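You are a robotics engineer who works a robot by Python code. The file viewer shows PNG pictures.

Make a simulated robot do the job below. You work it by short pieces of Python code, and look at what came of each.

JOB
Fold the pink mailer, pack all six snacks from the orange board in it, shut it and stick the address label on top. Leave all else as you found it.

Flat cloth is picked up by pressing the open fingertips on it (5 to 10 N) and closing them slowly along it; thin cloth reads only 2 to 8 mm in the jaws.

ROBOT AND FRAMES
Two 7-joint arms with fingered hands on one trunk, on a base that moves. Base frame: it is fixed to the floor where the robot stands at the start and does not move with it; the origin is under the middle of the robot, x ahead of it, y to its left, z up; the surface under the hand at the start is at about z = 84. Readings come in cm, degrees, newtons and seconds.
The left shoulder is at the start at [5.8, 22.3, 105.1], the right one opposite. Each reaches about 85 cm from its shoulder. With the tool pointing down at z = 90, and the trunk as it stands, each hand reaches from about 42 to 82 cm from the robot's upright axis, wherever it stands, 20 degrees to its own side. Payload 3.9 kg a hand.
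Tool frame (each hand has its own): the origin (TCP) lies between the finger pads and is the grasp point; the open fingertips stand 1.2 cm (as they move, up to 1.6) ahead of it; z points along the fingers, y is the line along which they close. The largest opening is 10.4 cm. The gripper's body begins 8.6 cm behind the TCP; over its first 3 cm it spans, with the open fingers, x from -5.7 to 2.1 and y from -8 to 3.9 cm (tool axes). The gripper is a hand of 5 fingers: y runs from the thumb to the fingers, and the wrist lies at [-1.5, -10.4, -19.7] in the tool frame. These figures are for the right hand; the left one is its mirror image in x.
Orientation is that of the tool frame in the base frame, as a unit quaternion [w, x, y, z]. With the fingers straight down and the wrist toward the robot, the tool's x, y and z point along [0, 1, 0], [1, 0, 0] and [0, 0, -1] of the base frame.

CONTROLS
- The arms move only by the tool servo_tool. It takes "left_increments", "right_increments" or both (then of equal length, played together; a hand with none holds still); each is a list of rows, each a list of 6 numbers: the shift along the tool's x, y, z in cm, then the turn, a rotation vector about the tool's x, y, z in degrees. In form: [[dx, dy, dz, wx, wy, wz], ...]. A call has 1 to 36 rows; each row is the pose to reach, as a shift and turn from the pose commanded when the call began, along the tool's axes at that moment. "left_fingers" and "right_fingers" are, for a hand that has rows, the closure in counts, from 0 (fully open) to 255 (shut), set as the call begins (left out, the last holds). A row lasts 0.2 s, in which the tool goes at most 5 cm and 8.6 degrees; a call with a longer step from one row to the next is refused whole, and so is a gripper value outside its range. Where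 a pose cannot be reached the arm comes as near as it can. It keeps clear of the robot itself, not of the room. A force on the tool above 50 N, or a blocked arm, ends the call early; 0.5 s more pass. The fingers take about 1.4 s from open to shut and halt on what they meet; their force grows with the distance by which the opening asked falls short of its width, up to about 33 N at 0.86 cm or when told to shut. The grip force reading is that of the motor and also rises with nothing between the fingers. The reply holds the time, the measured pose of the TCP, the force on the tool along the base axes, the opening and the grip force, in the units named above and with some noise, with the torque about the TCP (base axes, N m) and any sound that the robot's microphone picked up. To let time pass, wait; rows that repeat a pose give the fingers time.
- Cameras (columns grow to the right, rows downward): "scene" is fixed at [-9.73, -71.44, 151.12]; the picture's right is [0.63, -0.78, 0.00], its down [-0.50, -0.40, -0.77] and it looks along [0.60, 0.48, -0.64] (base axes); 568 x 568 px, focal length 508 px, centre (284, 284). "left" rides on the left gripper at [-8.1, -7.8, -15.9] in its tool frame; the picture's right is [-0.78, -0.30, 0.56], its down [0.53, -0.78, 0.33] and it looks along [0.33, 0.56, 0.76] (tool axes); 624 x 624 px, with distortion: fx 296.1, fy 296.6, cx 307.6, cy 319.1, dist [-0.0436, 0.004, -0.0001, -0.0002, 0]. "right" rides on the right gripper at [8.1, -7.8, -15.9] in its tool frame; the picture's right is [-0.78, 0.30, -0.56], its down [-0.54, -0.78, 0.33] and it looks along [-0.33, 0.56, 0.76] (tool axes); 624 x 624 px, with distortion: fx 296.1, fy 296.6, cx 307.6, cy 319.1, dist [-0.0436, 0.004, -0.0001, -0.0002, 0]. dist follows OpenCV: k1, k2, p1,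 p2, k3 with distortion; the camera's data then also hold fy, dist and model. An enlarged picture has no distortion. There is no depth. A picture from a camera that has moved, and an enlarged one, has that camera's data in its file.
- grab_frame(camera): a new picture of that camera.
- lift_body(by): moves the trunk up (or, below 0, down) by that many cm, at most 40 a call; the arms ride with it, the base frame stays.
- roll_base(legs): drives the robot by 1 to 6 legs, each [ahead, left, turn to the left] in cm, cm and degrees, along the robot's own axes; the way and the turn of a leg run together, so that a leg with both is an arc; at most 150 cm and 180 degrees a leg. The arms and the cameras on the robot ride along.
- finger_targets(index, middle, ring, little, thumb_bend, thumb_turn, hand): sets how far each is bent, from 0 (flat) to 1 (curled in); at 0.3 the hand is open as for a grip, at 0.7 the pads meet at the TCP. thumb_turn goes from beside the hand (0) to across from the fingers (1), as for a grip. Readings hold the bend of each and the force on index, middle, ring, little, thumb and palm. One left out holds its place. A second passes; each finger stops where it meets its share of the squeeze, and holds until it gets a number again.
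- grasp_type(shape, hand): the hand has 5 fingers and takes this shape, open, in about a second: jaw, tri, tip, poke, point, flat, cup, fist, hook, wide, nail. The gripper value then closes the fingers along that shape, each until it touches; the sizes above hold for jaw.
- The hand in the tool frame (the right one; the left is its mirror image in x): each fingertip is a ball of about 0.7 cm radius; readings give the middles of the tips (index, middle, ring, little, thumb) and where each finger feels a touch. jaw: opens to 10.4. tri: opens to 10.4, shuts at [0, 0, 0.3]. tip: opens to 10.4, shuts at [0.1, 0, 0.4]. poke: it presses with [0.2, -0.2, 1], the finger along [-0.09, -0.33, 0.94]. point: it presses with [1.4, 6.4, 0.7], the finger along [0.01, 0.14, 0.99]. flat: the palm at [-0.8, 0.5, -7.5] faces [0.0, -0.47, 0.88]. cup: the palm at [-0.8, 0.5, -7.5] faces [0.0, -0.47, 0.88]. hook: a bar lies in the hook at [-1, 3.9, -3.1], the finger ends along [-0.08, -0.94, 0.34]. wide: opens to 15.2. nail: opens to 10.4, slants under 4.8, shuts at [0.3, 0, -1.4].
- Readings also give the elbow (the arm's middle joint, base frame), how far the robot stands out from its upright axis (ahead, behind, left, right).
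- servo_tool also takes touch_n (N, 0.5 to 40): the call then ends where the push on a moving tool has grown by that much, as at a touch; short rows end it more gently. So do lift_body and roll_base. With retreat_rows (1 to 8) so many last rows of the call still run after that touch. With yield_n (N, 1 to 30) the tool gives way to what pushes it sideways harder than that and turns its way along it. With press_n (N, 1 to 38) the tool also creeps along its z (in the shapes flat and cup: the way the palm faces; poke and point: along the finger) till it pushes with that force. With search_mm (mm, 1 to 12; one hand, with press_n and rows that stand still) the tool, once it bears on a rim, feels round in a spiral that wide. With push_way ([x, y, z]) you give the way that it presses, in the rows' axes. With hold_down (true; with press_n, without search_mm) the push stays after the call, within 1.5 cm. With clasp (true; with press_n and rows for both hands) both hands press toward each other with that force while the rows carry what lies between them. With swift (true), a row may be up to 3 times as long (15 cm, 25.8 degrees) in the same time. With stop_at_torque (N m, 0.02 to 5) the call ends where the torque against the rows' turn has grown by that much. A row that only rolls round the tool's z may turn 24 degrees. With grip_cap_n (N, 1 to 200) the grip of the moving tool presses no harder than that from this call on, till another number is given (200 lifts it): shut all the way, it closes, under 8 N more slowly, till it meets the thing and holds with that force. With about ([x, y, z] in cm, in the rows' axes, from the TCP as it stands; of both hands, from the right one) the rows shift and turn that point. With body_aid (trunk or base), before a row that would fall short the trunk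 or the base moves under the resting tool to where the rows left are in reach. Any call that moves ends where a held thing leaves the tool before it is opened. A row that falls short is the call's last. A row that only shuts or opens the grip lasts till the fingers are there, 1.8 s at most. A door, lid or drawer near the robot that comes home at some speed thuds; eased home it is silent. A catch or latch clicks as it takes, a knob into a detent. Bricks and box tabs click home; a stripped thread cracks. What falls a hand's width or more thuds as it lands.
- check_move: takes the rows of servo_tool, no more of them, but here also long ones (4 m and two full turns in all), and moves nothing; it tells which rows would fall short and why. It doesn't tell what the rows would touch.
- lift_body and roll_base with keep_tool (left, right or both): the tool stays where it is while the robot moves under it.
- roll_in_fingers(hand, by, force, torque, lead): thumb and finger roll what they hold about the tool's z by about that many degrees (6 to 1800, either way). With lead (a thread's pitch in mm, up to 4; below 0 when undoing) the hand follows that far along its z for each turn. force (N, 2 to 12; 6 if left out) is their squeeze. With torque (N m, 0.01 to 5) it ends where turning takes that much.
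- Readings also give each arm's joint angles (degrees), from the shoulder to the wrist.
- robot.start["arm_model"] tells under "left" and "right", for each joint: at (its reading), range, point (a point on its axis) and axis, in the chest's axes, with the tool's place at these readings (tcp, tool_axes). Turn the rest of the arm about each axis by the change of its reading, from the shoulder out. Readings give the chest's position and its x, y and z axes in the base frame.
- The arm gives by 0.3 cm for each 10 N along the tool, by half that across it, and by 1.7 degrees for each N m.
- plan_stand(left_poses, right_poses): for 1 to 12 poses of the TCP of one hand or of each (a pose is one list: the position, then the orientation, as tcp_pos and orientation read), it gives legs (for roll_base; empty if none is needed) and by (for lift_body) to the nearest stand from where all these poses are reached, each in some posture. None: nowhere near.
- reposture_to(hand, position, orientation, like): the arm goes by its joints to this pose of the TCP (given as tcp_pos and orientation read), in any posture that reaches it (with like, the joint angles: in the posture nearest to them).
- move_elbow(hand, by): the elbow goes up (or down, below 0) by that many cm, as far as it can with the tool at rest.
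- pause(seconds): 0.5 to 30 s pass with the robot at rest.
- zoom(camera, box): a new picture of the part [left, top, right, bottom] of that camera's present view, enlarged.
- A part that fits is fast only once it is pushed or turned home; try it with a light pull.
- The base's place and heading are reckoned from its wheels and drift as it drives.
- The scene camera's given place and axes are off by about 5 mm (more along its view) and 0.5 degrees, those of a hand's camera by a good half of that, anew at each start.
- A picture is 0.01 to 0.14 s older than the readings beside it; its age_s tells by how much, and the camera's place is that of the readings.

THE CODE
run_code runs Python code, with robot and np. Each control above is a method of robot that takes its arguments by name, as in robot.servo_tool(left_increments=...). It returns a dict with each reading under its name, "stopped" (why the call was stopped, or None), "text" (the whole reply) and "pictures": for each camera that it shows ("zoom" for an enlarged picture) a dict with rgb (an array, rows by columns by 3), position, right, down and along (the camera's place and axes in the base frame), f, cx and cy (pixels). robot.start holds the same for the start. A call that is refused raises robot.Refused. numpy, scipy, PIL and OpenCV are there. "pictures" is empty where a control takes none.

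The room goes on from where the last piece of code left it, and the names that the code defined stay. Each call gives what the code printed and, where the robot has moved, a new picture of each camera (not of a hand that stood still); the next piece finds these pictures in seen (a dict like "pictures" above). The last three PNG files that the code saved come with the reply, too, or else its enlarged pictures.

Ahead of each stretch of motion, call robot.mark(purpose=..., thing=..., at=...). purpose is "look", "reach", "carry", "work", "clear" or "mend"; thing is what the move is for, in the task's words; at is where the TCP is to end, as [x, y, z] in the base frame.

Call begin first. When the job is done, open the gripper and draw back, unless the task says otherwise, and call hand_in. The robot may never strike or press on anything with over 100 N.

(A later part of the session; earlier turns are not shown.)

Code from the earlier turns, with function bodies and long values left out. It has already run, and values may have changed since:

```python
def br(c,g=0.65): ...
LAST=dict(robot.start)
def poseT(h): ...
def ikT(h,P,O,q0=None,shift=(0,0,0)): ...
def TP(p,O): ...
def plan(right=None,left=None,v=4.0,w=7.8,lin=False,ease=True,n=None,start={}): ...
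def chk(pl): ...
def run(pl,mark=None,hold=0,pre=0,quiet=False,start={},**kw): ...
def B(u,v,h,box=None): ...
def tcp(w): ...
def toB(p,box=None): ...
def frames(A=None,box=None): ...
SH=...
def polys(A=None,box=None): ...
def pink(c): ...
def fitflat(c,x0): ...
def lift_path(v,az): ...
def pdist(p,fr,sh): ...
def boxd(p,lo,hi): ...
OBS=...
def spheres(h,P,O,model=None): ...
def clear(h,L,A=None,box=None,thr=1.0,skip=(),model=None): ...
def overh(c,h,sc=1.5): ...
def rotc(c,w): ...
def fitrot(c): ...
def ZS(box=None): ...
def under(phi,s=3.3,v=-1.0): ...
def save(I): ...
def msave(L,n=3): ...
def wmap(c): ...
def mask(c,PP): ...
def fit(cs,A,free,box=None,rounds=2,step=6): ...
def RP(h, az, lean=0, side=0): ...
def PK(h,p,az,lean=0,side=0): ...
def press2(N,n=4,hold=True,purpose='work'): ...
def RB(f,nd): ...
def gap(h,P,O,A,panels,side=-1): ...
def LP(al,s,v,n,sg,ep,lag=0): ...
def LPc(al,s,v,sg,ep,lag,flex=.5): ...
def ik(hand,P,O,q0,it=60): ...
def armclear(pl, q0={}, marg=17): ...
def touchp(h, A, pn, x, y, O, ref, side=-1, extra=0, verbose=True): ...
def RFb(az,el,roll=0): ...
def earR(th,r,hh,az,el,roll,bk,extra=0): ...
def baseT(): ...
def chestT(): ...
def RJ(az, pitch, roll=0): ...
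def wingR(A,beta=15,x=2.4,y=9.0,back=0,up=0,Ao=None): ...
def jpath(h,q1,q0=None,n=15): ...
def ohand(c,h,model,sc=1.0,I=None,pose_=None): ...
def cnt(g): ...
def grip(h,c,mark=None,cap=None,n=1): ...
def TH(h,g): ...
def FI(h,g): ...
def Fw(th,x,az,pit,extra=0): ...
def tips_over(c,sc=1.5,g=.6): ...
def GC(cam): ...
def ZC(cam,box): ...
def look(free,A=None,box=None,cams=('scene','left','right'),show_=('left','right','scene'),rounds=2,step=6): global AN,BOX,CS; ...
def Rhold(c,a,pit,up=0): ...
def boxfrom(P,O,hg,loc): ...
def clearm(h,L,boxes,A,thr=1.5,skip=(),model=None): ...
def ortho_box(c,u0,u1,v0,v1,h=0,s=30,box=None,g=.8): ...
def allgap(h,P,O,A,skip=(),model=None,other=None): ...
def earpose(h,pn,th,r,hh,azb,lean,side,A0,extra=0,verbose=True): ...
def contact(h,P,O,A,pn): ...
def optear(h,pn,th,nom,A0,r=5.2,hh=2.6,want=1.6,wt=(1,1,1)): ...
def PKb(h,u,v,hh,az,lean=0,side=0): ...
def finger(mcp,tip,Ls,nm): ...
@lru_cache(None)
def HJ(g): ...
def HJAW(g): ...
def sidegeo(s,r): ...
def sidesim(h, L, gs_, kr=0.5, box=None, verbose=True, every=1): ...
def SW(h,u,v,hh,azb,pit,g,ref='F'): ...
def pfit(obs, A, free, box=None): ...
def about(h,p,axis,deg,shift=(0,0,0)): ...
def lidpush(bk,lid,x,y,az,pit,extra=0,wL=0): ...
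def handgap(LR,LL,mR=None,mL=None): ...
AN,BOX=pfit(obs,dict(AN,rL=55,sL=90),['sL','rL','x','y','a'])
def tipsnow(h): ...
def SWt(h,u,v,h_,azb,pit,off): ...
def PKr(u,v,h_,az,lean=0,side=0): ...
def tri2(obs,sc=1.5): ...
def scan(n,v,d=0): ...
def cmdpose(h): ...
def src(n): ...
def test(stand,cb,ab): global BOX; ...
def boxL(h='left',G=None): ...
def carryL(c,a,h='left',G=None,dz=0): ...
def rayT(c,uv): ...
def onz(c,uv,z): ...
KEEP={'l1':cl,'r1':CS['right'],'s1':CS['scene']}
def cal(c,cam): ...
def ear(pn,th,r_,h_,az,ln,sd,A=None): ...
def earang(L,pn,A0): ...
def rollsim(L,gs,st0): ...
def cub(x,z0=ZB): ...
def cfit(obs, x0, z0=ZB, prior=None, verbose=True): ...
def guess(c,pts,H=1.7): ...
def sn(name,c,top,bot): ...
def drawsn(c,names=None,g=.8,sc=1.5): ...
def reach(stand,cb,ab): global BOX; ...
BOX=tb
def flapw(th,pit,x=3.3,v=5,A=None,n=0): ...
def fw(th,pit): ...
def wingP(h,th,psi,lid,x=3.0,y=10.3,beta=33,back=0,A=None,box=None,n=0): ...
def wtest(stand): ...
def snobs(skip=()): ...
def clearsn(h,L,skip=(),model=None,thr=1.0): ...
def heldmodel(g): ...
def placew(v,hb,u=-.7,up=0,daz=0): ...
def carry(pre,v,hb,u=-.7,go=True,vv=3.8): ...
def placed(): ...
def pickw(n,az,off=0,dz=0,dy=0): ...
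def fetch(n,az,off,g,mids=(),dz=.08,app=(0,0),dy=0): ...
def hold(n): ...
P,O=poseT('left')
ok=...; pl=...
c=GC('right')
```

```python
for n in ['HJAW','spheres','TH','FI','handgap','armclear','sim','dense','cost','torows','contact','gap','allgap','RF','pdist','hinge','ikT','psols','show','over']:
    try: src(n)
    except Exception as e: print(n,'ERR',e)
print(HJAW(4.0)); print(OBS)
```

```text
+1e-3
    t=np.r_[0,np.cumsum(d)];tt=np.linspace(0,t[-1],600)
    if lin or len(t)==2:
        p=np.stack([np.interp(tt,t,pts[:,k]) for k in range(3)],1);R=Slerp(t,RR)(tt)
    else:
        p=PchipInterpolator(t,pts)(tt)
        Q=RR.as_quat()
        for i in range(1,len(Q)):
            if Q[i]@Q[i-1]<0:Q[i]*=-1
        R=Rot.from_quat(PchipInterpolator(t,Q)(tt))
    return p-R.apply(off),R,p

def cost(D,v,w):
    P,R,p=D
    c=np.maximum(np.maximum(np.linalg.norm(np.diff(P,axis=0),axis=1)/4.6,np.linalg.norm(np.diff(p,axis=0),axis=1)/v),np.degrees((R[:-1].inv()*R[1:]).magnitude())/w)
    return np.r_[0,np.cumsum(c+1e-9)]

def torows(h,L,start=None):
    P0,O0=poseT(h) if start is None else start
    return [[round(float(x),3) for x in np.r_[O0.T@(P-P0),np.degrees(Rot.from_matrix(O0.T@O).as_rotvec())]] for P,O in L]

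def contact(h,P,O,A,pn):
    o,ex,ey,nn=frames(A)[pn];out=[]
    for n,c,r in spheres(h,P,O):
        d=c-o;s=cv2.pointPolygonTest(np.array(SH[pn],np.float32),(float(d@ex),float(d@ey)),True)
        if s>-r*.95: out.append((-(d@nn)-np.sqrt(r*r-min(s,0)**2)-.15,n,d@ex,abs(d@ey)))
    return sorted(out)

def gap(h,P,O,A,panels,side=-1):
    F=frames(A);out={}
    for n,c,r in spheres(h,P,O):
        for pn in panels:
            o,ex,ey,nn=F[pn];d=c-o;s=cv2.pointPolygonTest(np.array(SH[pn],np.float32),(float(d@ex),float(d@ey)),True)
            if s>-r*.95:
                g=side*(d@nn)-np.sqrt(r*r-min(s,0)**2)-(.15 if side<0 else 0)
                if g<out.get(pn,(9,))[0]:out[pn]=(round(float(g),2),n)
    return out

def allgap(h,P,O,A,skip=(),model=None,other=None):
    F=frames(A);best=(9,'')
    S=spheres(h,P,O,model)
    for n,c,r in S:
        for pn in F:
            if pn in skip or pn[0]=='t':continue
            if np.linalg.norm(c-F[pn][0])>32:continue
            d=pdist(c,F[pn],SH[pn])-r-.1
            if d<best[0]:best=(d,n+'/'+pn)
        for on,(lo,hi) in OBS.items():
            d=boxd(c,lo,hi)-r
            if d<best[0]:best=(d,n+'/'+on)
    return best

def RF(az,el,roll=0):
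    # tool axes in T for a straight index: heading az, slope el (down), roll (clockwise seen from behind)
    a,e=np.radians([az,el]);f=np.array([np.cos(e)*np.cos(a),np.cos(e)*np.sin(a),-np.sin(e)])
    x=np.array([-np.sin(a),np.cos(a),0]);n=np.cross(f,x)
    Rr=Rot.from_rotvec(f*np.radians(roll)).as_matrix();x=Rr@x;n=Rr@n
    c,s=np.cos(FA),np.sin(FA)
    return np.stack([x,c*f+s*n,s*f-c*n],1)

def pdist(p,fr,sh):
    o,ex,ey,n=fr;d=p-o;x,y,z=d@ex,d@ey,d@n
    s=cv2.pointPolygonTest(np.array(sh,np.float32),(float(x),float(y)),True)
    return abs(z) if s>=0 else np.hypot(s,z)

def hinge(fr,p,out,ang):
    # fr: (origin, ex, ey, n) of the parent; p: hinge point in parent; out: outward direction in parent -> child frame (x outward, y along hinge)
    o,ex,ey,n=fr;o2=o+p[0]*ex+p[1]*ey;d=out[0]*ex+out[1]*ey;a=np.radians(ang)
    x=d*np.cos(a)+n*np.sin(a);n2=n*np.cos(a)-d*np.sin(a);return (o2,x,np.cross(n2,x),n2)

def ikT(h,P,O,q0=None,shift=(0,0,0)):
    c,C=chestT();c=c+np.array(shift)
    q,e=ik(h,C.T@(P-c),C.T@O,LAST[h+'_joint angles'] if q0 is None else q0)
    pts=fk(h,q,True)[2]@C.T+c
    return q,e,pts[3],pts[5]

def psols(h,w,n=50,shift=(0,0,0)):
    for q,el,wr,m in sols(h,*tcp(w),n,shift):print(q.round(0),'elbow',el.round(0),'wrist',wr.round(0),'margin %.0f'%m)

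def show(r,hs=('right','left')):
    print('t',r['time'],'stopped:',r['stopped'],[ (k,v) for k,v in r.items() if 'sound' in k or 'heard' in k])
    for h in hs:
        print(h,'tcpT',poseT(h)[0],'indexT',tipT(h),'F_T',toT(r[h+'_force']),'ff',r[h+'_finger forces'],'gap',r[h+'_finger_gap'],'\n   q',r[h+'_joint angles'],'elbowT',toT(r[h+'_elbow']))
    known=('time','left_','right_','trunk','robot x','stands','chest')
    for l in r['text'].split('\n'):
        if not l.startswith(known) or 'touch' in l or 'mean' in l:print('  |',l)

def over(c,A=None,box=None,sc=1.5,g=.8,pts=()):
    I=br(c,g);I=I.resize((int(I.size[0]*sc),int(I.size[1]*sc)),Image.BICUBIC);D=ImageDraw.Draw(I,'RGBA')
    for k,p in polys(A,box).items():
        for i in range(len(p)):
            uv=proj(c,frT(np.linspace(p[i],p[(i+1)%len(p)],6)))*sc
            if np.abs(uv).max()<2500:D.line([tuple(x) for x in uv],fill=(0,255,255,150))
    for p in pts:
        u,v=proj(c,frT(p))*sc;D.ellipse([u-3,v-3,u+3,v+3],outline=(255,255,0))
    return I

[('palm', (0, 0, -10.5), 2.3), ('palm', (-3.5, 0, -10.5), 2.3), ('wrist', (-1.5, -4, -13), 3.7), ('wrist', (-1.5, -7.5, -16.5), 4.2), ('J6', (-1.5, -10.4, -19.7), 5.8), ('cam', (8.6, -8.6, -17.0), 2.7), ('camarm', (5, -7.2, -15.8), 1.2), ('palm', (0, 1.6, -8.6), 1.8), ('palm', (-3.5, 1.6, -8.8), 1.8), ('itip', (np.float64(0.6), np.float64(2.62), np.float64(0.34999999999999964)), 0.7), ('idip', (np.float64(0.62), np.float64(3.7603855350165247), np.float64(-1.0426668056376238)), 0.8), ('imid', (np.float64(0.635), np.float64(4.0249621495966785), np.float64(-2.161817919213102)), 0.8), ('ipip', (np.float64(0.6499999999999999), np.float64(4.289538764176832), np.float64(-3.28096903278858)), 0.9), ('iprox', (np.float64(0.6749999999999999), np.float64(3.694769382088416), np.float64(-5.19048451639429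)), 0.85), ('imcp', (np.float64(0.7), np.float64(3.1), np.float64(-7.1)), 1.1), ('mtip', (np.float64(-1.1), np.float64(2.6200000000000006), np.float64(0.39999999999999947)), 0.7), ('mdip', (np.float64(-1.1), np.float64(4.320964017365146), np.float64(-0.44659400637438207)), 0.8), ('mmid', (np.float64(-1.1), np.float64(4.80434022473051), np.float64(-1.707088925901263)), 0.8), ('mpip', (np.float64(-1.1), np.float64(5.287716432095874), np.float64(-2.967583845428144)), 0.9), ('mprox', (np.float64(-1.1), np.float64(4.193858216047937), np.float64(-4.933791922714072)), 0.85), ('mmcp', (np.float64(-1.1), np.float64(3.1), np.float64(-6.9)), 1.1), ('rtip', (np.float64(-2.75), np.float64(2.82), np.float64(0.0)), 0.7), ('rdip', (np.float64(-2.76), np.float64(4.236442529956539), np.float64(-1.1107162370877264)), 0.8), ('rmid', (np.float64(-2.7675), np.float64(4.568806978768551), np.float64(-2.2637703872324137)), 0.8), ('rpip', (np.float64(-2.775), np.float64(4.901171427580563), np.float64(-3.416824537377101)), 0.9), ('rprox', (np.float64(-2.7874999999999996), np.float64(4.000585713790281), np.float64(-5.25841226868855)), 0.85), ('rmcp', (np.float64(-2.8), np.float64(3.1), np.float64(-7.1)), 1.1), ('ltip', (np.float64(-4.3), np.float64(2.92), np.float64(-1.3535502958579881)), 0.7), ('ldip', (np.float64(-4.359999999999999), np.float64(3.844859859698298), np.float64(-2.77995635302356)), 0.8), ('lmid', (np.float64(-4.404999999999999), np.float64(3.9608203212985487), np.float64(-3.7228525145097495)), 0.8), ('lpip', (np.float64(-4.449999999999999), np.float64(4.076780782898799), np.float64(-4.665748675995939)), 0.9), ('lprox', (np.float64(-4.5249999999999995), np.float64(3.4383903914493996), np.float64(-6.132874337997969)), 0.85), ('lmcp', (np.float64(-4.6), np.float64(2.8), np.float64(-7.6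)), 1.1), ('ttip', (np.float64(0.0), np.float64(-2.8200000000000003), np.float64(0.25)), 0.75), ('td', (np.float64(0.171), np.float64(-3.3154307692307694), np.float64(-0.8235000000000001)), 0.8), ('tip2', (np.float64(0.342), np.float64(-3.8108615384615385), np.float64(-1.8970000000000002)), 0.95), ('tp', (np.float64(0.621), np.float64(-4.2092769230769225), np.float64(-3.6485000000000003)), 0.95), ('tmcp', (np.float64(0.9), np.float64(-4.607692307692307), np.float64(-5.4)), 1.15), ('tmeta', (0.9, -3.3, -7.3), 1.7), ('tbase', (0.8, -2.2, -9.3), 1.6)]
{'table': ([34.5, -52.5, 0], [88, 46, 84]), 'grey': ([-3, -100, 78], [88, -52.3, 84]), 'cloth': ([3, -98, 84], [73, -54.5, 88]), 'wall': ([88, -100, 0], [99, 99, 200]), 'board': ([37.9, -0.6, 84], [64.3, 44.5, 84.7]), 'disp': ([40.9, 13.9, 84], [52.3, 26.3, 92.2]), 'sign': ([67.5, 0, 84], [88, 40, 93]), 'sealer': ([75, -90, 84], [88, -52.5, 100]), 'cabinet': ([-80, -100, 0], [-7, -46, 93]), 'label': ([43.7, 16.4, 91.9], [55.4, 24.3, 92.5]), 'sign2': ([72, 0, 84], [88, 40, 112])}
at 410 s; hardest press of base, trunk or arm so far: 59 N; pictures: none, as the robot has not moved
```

```python
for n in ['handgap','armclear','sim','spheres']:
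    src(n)
A0=dict(AN,wL=1.5,wR=4,lid=-6.1)
SCH=[(0,2),(10,4),(20,9),(30,18),(40,31),(48,46),(53,62),(56,80),(57,100)]
for beta in (40,50,60):
  print('beta',beta)
  q={h:None for h in('left','right')}
  for ps,th in SCH[::2]:
    W={h:wingP(h,th,ps,-7,3.0,10.2,beta,A=A0) for h in('left','right')}
    A=dict(A0,wL=th,wR=th,lid=-7);s=''
    for h in W:
        P,O=tcp(W[h]);q[h],e,el,wr=ikT(h,P,O,q[h])
        g=allgap(h,P,O,A,skip=('wL','wR'),model=HJAW(.3))
        s+=f' | {h[0]} q{q[h].round(0)} e{e:.1f} el{el.round(0)} {g[0]:.1f} {g[1]}'
    print(ps,th,s); handgap([tcp(W['right'])],[tcp(W['left'])],HJAW(.3),HJAW(.3))
```

```text
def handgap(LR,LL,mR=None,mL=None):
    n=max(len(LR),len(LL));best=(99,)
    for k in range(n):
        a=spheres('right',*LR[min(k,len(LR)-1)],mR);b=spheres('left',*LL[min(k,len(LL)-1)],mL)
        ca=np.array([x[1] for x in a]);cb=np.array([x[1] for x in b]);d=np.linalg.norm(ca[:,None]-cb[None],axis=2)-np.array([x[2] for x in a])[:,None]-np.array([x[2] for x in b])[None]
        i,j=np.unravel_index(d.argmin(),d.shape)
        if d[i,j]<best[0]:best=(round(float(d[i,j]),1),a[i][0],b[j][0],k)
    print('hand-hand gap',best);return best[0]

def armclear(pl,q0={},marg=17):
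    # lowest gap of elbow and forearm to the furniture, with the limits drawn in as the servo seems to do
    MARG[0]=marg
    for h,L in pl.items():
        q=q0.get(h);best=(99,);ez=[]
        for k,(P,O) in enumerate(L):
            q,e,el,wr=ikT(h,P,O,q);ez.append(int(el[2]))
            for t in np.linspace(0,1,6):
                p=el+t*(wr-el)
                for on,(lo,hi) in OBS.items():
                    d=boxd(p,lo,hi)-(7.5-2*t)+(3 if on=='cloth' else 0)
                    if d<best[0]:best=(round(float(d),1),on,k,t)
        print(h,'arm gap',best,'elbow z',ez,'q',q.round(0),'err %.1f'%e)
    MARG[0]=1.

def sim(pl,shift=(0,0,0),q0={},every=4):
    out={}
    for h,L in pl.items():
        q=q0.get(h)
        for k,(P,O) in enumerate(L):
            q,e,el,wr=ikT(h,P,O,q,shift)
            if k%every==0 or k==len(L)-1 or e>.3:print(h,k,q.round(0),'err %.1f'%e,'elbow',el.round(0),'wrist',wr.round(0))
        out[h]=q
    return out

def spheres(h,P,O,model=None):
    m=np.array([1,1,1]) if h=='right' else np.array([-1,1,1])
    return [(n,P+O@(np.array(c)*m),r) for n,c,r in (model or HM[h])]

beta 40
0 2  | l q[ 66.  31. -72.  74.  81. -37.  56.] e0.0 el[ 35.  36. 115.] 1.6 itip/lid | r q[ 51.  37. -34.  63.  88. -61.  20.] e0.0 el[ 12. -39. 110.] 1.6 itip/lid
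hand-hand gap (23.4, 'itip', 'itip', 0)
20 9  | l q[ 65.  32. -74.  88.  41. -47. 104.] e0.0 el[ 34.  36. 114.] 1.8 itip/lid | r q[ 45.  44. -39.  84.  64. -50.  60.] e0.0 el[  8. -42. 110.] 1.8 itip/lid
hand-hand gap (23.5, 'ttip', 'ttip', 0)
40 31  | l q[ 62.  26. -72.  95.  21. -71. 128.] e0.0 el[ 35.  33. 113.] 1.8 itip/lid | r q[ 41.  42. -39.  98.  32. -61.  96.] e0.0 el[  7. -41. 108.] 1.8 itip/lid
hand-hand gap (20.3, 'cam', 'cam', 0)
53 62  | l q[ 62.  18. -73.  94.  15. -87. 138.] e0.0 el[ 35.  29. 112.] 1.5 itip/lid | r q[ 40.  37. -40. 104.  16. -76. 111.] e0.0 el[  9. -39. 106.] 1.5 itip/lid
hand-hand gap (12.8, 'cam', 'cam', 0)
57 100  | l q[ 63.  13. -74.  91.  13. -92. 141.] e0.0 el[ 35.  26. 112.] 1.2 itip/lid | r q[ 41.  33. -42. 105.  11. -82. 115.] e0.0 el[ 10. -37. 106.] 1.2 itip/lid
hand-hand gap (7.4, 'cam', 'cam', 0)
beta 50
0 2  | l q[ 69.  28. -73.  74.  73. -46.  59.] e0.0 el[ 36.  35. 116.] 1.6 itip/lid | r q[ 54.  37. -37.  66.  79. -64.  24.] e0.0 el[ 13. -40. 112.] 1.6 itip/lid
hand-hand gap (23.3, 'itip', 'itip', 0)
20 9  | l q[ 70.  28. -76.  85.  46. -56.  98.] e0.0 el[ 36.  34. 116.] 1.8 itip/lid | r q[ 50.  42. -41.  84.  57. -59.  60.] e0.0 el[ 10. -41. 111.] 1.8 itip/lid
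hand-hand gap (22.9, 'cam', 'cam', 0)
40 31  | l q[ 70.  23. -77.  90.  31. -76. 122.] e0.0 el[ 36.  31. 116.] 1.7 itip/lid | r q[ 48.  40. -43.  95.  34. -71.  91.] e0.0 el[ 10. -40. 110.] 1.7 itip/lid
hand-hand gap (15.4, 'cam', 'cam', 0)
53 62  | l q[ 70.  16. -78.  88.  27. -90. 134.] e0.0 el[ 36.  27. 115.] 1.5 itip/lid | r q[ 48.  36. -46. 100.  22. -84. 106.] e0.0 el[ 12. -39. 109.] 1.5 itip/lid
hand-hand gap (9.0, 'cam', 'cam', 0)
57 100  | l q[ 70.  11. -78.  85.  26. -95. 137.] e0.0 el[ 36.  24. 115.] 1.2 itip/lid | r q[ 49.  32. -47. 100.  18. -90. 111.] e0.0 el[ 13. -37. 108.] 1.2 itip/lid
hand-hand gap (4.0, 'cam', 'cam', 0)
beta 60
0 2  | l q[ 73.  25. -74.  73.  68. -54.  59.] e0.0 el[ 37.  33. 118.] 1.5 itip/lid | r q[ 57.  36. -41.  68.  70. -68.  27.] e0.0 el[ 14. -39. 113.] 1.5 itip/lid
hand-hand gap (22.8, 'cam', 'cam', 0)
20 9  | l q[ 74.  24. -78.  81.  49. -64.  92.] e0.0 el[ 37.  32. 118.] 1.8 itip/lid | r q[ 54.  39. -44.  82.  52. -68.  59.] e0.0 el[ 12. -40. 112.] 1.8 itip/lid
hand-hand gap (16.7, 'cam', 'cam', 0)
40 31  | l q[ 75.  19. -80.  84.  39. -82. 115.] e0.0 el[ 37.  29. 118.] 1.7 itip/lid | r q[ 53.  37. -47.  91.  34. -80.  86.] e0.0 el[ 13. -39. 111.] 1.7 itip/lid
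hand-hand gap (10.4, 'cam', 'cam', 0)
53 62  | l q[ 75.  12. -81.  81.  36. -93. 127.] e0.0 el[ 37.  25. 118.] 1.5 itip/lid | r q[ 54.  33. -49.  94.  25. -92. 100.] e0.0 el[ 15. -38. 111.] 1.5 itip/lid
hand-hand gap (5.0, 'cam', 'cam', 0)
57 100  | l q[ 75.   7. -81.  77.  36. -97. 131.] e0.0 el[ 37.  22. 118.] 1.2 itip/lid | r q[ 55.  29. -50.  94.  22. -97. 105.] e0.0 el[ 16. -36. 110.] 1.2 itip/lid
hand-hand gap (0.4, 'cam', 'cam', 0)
at 410 s; hardest press of base, trunk or arm so far: 59 N; pictures: none, as the robot has not moved
```

```python
print([(j['range']) for j in robot.start['arm_model']['right']['joints']] if 'joints' in robot.start['arm_model']['right'] else robot.start['arm_model']['right'].keys())
print(LAST['right_finger_gap'],LAST['right_fingertips'])
BETA=50;XW=3.0;YW=10.1
A0=dict(AN,wL=1.5,wR=4,lid=-6.1)
P,O=poseT('left');pb=toB(P)
WL=[TP(P+np.array([0,0,2.5]),O),TP(B(pb[0]-.8,pb[1]+.6,9.5),O),TP(B(-1.5,11,14.5),RJ(BOX['a'],85)),TP(B(3.5,18.0,19.5),wingP('left',1.5,1.5,-6.1,XW,YW,62,A=A0)[1]),wingP('left',1.5,1.5,-6.1,XW,YW,BETA,back=5.2,A=A0),wingP('left',1.5,1.5,-6.1,XW,YW,BETA,back=2.5,A=A0),wingP('left',1.5,1.5,-6.1,XW,YW,BETA,A=A0)]
P2,O2=poseT('right')
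print(toB(P2))
WR=[wingP('right',4,4,-6.1,XW,YW,BETA,back=6,A=A0),wingP('right',4,4,-6.1,XW,YW,BETA,back=2.5,A=A0),wingP('right',4,4,-6.1,XW,YW,BETA,A=A0)]
pl=plan(right=WR,left=WL,v=3.4);chk(pl)
clear('left',pl['left'],A0,BOX,1.5,skip=('floor',),model=HJAW(4.6));clear('right',pl['right'],A0,BOX,1.5,model=HJAW(3.5))
clearsn('left',pl['left'],model=HJAW(4.6),thr=.6);armclear(pl);handgap(pl['right'],pl['left'],HJAW(3.5),HJAW(4.6))
for h in pl: print(h,[toB(p).round(1).tolist() for p,o in pl[h]])
```

```text
dict_keys(['at', 'range', 'point', 'axis', 'slides', 'tcp', 'tool_axes'])
3.61 [[0.59, 2.48, 0.26], [-1.08, 2.52, 0.34], [-2.79, 2.46, 0.03], [-4.17, 2.77, -1.21], [0.09, -2.64, 0.34]]
[  3.75 -20.29  14.95]
14 rows: every row is in reach
left clear<1.5: {}
right clear<1.5: {}
left snacks<0.6 {}
right arm gap (16.5, 'cabinet', 0, np.float64(0.0)) elbow z [111, 111, 112, 112, 112, 112, 113, 113, 113, 113, 113, 112, 111, 111] q [ 52.  39. -38.  71.  75. -61.  31.] err 0.0
left arm gap (13.2, 'sign2', 12, np.float64(1.0)) elbow z [114, 115, 116, 117, 118, 118, 119, 119, 118, 118, 117, 116, 115, 115] q [ 68.  29. -71.  76.  69. -46.  62.] err 0.0
hand-hand gap (14.5, 'cam', 'cam', 1)
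right [[4.0, -20.2, 15.5], [4.5, -20.1, 16.4], [5.0, -20.0, 17.2], [5.4, -19.8, 18.0], [5.9, -19.7, 18.6], [6.3, -19.5, 19.2], [6.8, -19.3, 19.8], [7.2, -19.0, 20.2], [7.7, -18.6, 20.6], [8.2, -18.1, 20.9], [8.9, -16.7, 20.9], [8.7, -15.0, 18.7], [8.6, -13.7, 17.2], [8.5, -13.0, 16.4]]
left [[-0.3, 3.7, 6.1], [-1.0, 4.1, 9.0], [-1.3, 6.0, 11.4], [-1.5, 8.7, 13.1], [-1.5, 11.3, 14.8], [-0.7, 13.7, 16.4], [0.3, 15.3, 17.5], [1.3, 16.6, 18.4], [2.7, 17.7, 19.2], [5.2, 18.0, 19.9], [8.2, 17.2, 20.3], [8.9, 15.1, 19.0], [8.7, 13.8, 17.2], [8.6, 13.0, 16.4]]
at 410 s; hardest press of base, trunk or arm so far: 59 N; pictures: scene
```

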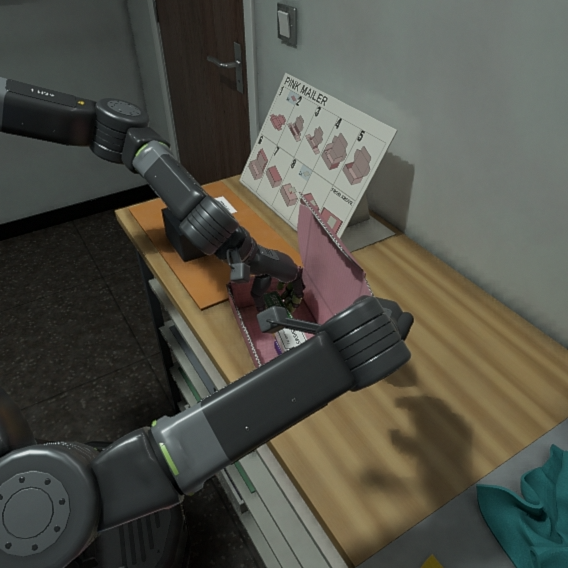

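```python
r=run(pl,('reach','pink mailer','left'),pre=1,left_fingers=cnt(4.6))
look(['lid','flap','wR','wL'],show_=('left','right','scene'))
print(AN)
```

```text
t 414.8 stopped: None []
right tcpT [ 53.62 -30.04 100.67] indexT [ 56.18 -30.13 100.5 ] F_T [-0.16 -0.16 -1.  ] ff [0.0, 0.0, 0.0, 0.0, 0.0, 0.0] gap 3.61 
   q [51.9, 38.9, -37.9, 71.7, 75.1, -61.0, 31.0] elbowT [ 11.79 -40.12 111.39]
left tcpT [ 59.25  -4.26 100.46] indexT [ 61.99  -5.56 100.11] F_T [ 0.79  0.17 -0.6 ] ff [0.0, 0.0, 0.0, 0.1, 0.0, 0.0] gap 4.4 
   q [67.0, 28.9, -69.8, 76.3, 68.2, -46.9, 61.8] elbowT [ 35.2   34.85 115.36]
  | left joints allow a turn about the tool's z of: [80.0, -90.0]
  | right joints allow a turn about the tool's z of: [90.0, -60.0]
  | hardest press of base, trunk or arm so far: 59 N
  | stops so far: 2
{'lid': np.float64(-5.3), 'flap': np.float64(44.9), 'wR': np.float64(-0.4), 'wL': np.float64(-1.9)} [ 48.09 -15.42  84.15] -12.4
{'F': 83, 'Bk': np.float64(88.15934693936883), 'lid': np.float64(-5.284423302104779), 'flap': np.float64(44.869212845049184), 'wL': np.float64(-1.9384532072234153), 'wR': np.float64(-0.3755454912047256), 'eFL': 90, 'eFR': 90, 'eBL': 90, 'eBR': 90, 'sL': 90, 'sR': 90, 'rL': 180, 'rR': 180, 'tilt': 0}
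at 415 s; hardest press of base, trunk or arm so far: 59 N; pictures: scene, right, left, p218.png, p219.png, p220.png
```

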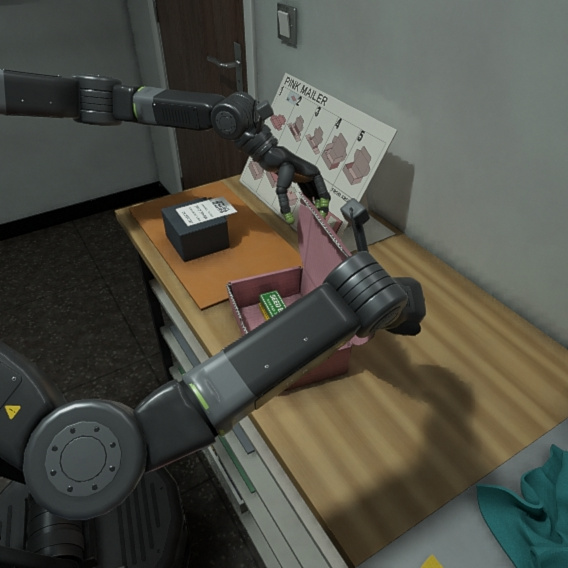

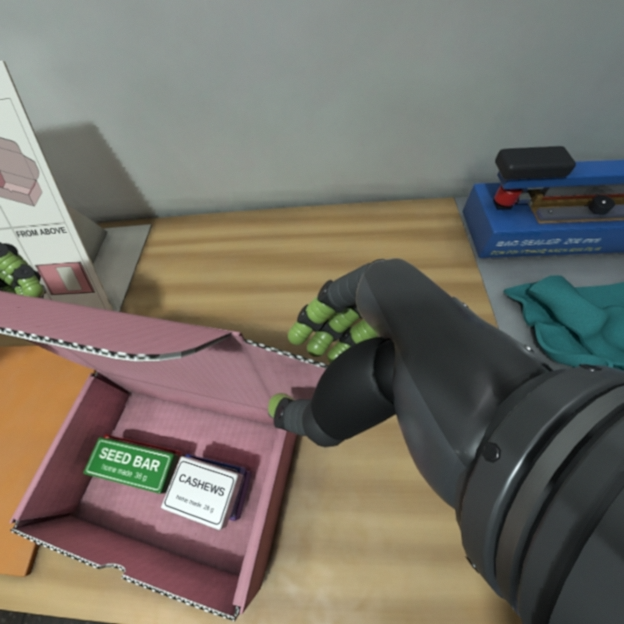

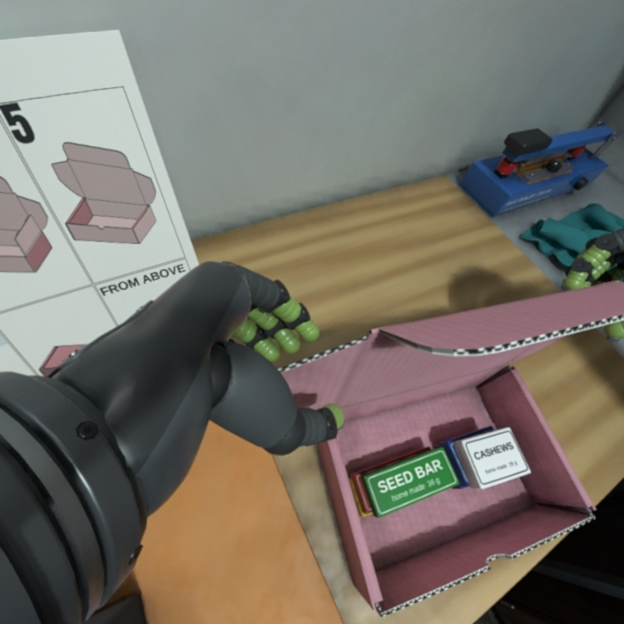

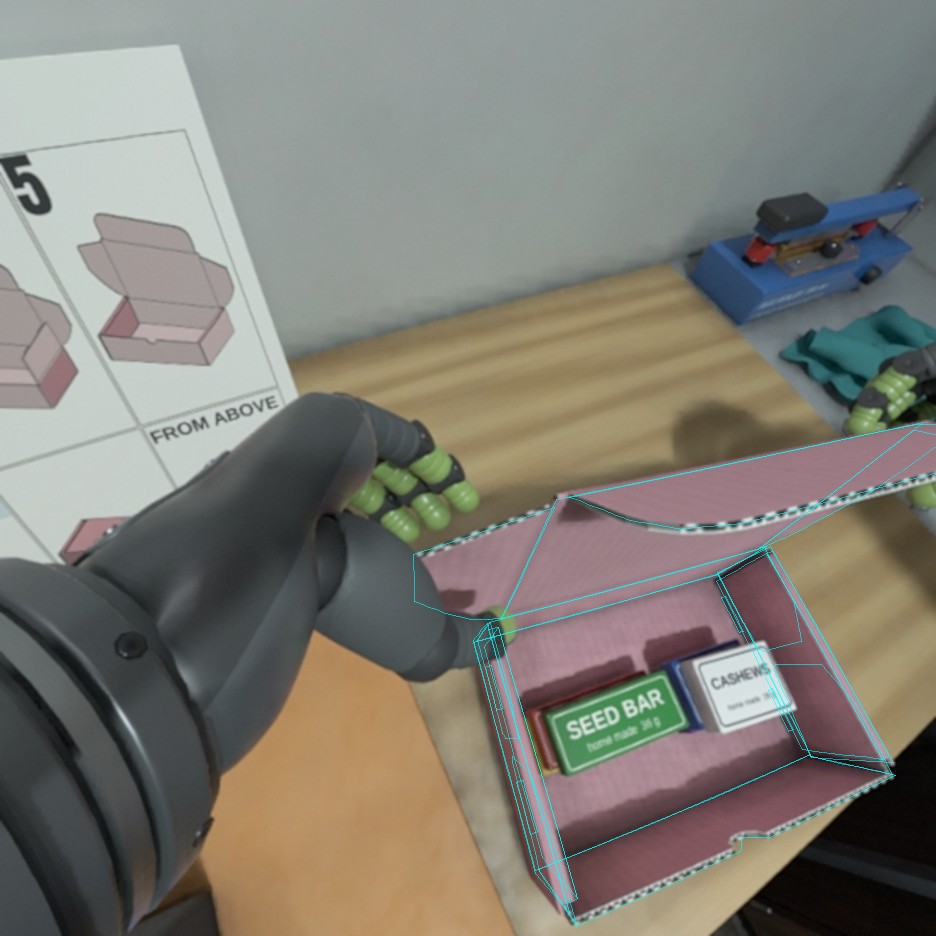

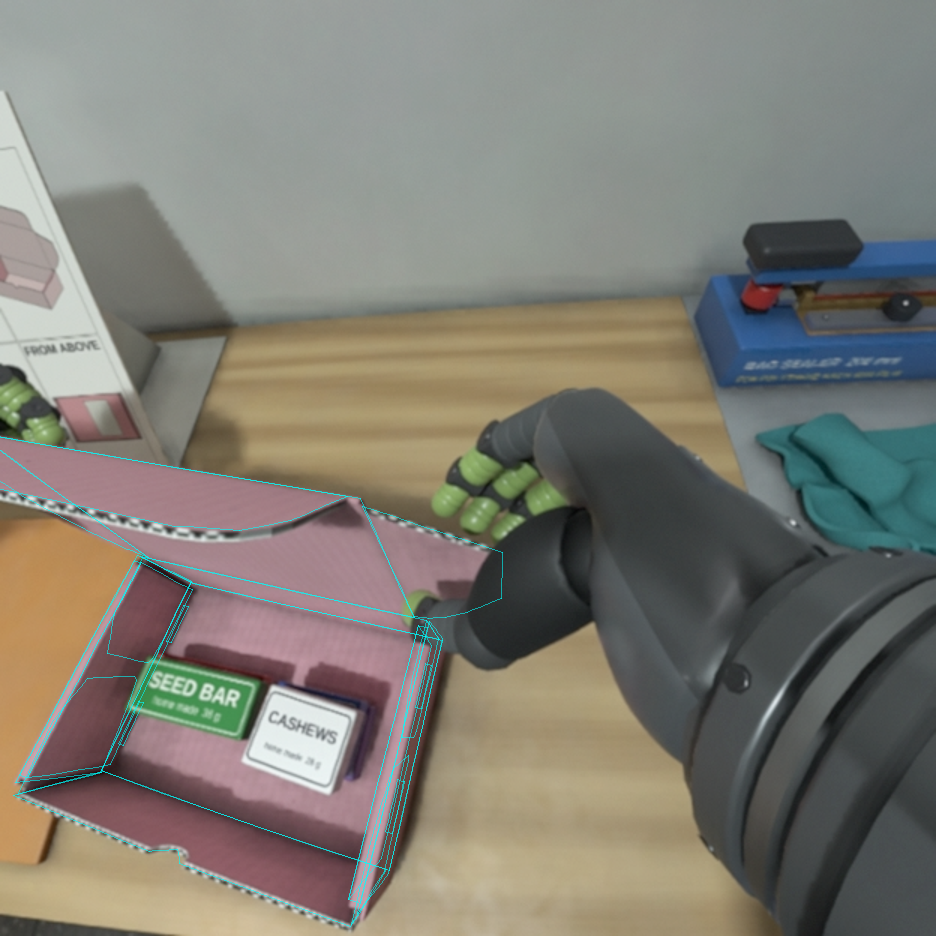

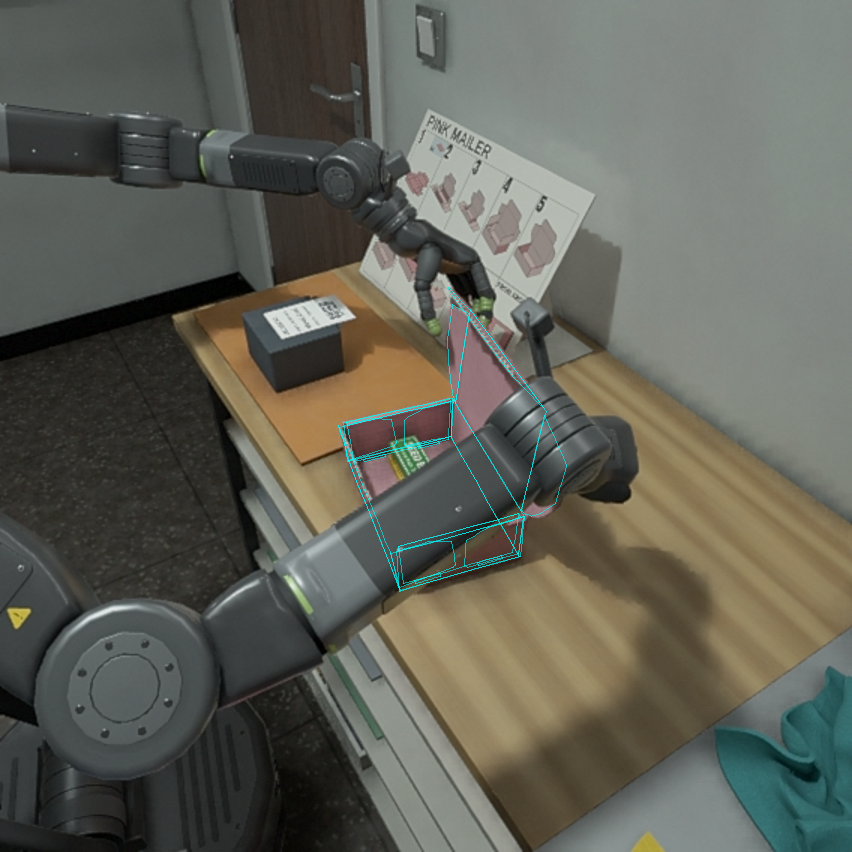

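```python
def tipsW(h,pn,A=None):
    P,O=poseT(h);o,ex,ey,nn=frames(A or AN)[pn]
    return [[round(float((P+O@np.array(t)-o)@e),2) for e in(ex,ey,nn)] for t in LAST[h+'_fingertips']]
print(tipsW('left','wL'));print(tipsW('right','wR'))
print(robot.start['arm_model']['right']['range'],robot.start['arm_model']['left']['range'])
A0=dict(AN)
SCH=[(0,0),(9,3),(18,8),(27,16),(36,26),(44,38),(50,50)]
def wpl(S,lid=-6.,n=None,w=6.5):
    return plan(**{h:[wingP(h,th,ps,lid,XW,YW,BETA,A=A0,n=-.1) for ps,th in S] for h in('right','left')},v=1.0,w=w,n=n)
for h in('left','right'): print(h,(tcp(wingP(h,0,0,-5.6,XW,YW,BETA,A=A0,n=-.1))[0]-poseT(h)[0]).round(2))
```

```text
[[2.66, -10.01, -2.85], [4.07, -8.85, -2.77], [5.5, -8.24, -2.79], [7.39, -8.16, -2.76], [2.84, -9.75, 3.2]]
[[2.61, 10.34, -2.46], [3.84, 9.21, -2.39], [5.34, 8.36, -2.21], [7.21, 8.42, -2.39], [2.57, 10.03, 2.68]]
[[-66.0, 170.0], [-23.0, 147.0], [-147.0, 147.0], [2.0, 144.0], [-164.0, 164.0], [-115.0, 115.0], [-172.0, 172.0]] [[-66.0, 170.0], [-23.0, 147.0], [-147.0, 147.0], [2.0, 144.0], [-164.0, 164.0], [-115.0, 115.0], [-172.0, 172.0]]
left [ 0.15 -0.28  0.09]
right [ 0.19  0.   -0.12]
at 415 s; hardest press of base, trunk or arm so far: 59 N; pictures: none, as the robot has not moved
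```

```python
XW=2.75
pl=plan(**{h:[wingP(h,0,0,-5.6,XW,YW,BETA,A=A0,n=-.05)] for h in('right','left')},n=2)
r=run(pl,('reach','pink mailer'),hold=4,left_fingers=255,right_fingers=255,grip_cap_n=16)
print(tipsW('left','wL'));print(tipsW('right','wR'))
print(r['left_grip_force'],r['right_grip_force'])
```

```text
t 416.5 stopped: None []
right tcpT [ 53.94 -29.57 100.5 ] indexT [ 54.64 -29.05 100.49] F_T [ 0.29 -0.85 -0.1 ] ff [0.0, 0.6, 0.2, 0.0, 0.7, 0.0] gap 0.06 
   q [52.5, 37.5, -37.3, 68.5, 78.3, -62.0, 25.0] elbowT [ 12.37 -39.84 111.13]
left tcpT [ 59.3   -4.84 100.53] indexT [ 59.57  -5.64 100.48] F_T [ 0.53  0.61 -0.3 ] ff [1.2, 0.8, 0.0, 0.0, 1.5, 0.0] gap 0.02 
   q [67.0, 28.3, -69.6, 75.3, 69.4, -46.2, 59.1] elbowT [ 35.01  34.42 115.04]
  | left_mean force: [0.11, 0.15, 0.27]
  | left_touch: [[-0.61, -0.08, 0.43], [1.11, -0.13, 0.51], -, -, [-0.03, -0.41, 0.3]]
  | right_mean force: [-0.2, -0.22, 0.05]
  | right_touch: [-, [-1.03, -0.12, 0.43], -, -, [-0.01, -0.51, 0.3]]
  | left joints allow a turn about the tool's z of: [80.0, -90.0]
  | right joints allow a turn about the tool's z of: [90.0, -50.0]
  | hardest press of base, trunk or arm so far: 59 N
  | stops so far: 2
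[[1.98, -10.08, -0.5], [3.27, -9.04, -0.55], [4.76, -8.32, -0.67], [6.62, -8.34, -0.89], [2.37, -9.76, 1.03]]
[[1.86, 10.12, -0.75], [3.13, 8.97, -0.59], [4.58, 8.17, -0.63], [6.65, 8.19, -0.66], [2.33, 9.82, 1.11]]
3.5 6.4
at 417 s; hardest press of base, trunk or arm so far: 59 N; pictures: scene, right, left
```

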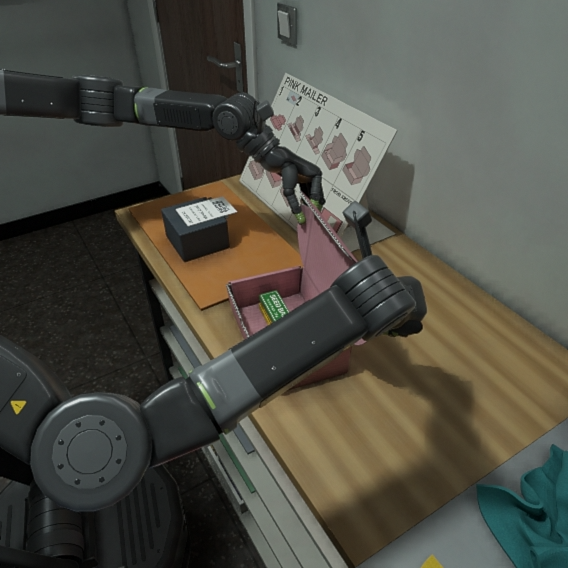

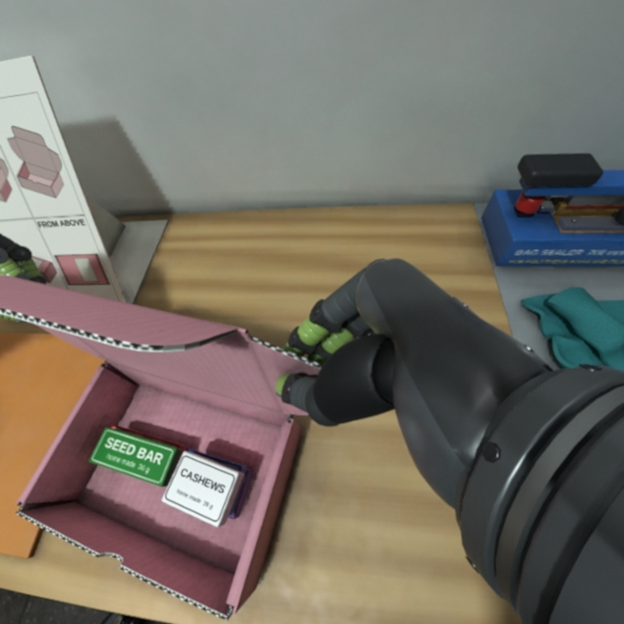

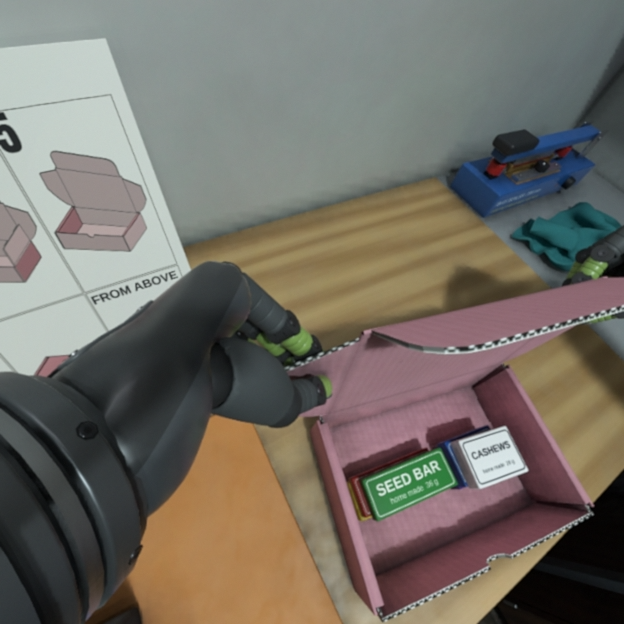

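```python
OFFP=np.array([0,-.22,.33])
def wingQ(h,th,ps,lid,x=2.42,y=9.82,beta=BETA):
    p,O,_=wingP(h,th,ps,lid,x,y,beta,A=A0,n=.15);return (p,O,OFFP)
for h in('left','right'): print(h,(tcp(wingQ(h,0,0,-5.6))[0]-poseT(h)[0]).round(2))
SCH=[(8,3,-5.8),(17,8,-6.3),(26,16,-7),(35,26,-7.5),(43,38,-8),(49,52,-8)]
pl=plan(**{h:[wingQ(h,th,ps,l) for ps,th,l in SCH] for h in('right','left')},v=1.0,w=6.5)
c=chk(pl);handgap(pl['right'],pl['left'],HJAW(.3),HJAW(.3))
if 'every row' in c['text']:
    r=run(pl,('work','pink mailer'),pre=1)
    print(r['left_grip_force'],r['right_grip_force'],r['left_moment'],r['right_moment'])
    look(['lid','flap','wR','wL'],A=dict(AN,wR=45,wL=45,lid=-8),show_=('left','right'),step=10)
    print(tipsW('left','wL'));print(tipsW('right','wR'))
```

```text
left [-0.01 -0.05 -0.  ]
right [-0.08 -0.1   0.03]
9 rows: every row is in reach
hand-hand gap (10.8, 'cam', 'cam', 8)
t 419.0 stopped: None []
right tcpT [ 52.33 -28.82 100.76] indexT [ 53.19 -28.96 100.76] F_T [-0.99 -2.03 -1.1 ] ff [6.8, 4.6, 3.6, 0.0, 13.1, 0.0] gap 0.02 
   q [47.9, 36.7, -43.8, 97.6, 25.4, -80.7, 100.2] elbowT [ 11.38 -38.87 109.33]
left tcpT [ 57.58  -5.22 100.95] indexT [ 57.95  -5.43 100.74] F_T [ 1.26  3.4  -0.7 ] ff [12.0, 2.3, 4.5, 0.0, 15.2, 0.0] gap 0.02 
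   q [68.1, 17.2, -74.3, 87.9, 27.1, -87.1, 127.5] elbowT [ 35.74  27.94 114.42]
  | left_touch: [[-0.23, -0.17, 0.32], [0.93, -0.12, 0.28], [2.79, -0.18, 0.07], -, [0.08, -0.5, 0.28]]
  | right_touch: [[0.54, 0.12, 0.28], [-1.12, 0.04, 0.32], [-2.83, -0.01, -0.04], -, [0.01, -0.29, 0.31]]
  | left joints allow a turn about the tool's z of: [360.0, -90.0]
  | right joints allow a turn about the tool's z of: [110.0, -70.0]
  | hardest press of base, trunk or arm so far: 59 N
  | stops so far: 2
16.0 16.0 [0.05, -0.05, -0.05] [-0.04, 0.05, 0.09]
{'lid': np.float64(-8.4), 'flap': np.float64(54.0), 'wR': np.float64(61.5), 'wL': np.float64(68.1)} [ 48.09 -15.42  84.15] -12.4
[[2.2, -10.06, -1.08], [3.17, -9.3, -1.62], [4.56, -8.35, -2.04], [6.38, -8.36, -2.53], [2.78, -9.91, -0.11]]
[[2.1, 10.15, -1.23], [3.38, 9.08, -1.5], [4.76, 8.12, -1.81], [6.71, 8.13, -1.93], [2.85, 9.78, 0.01]]
at 419 s; hardest press of base, trunk or arm so far: 59 N; pictures: scene, right, left, p221.png, p222.png
```

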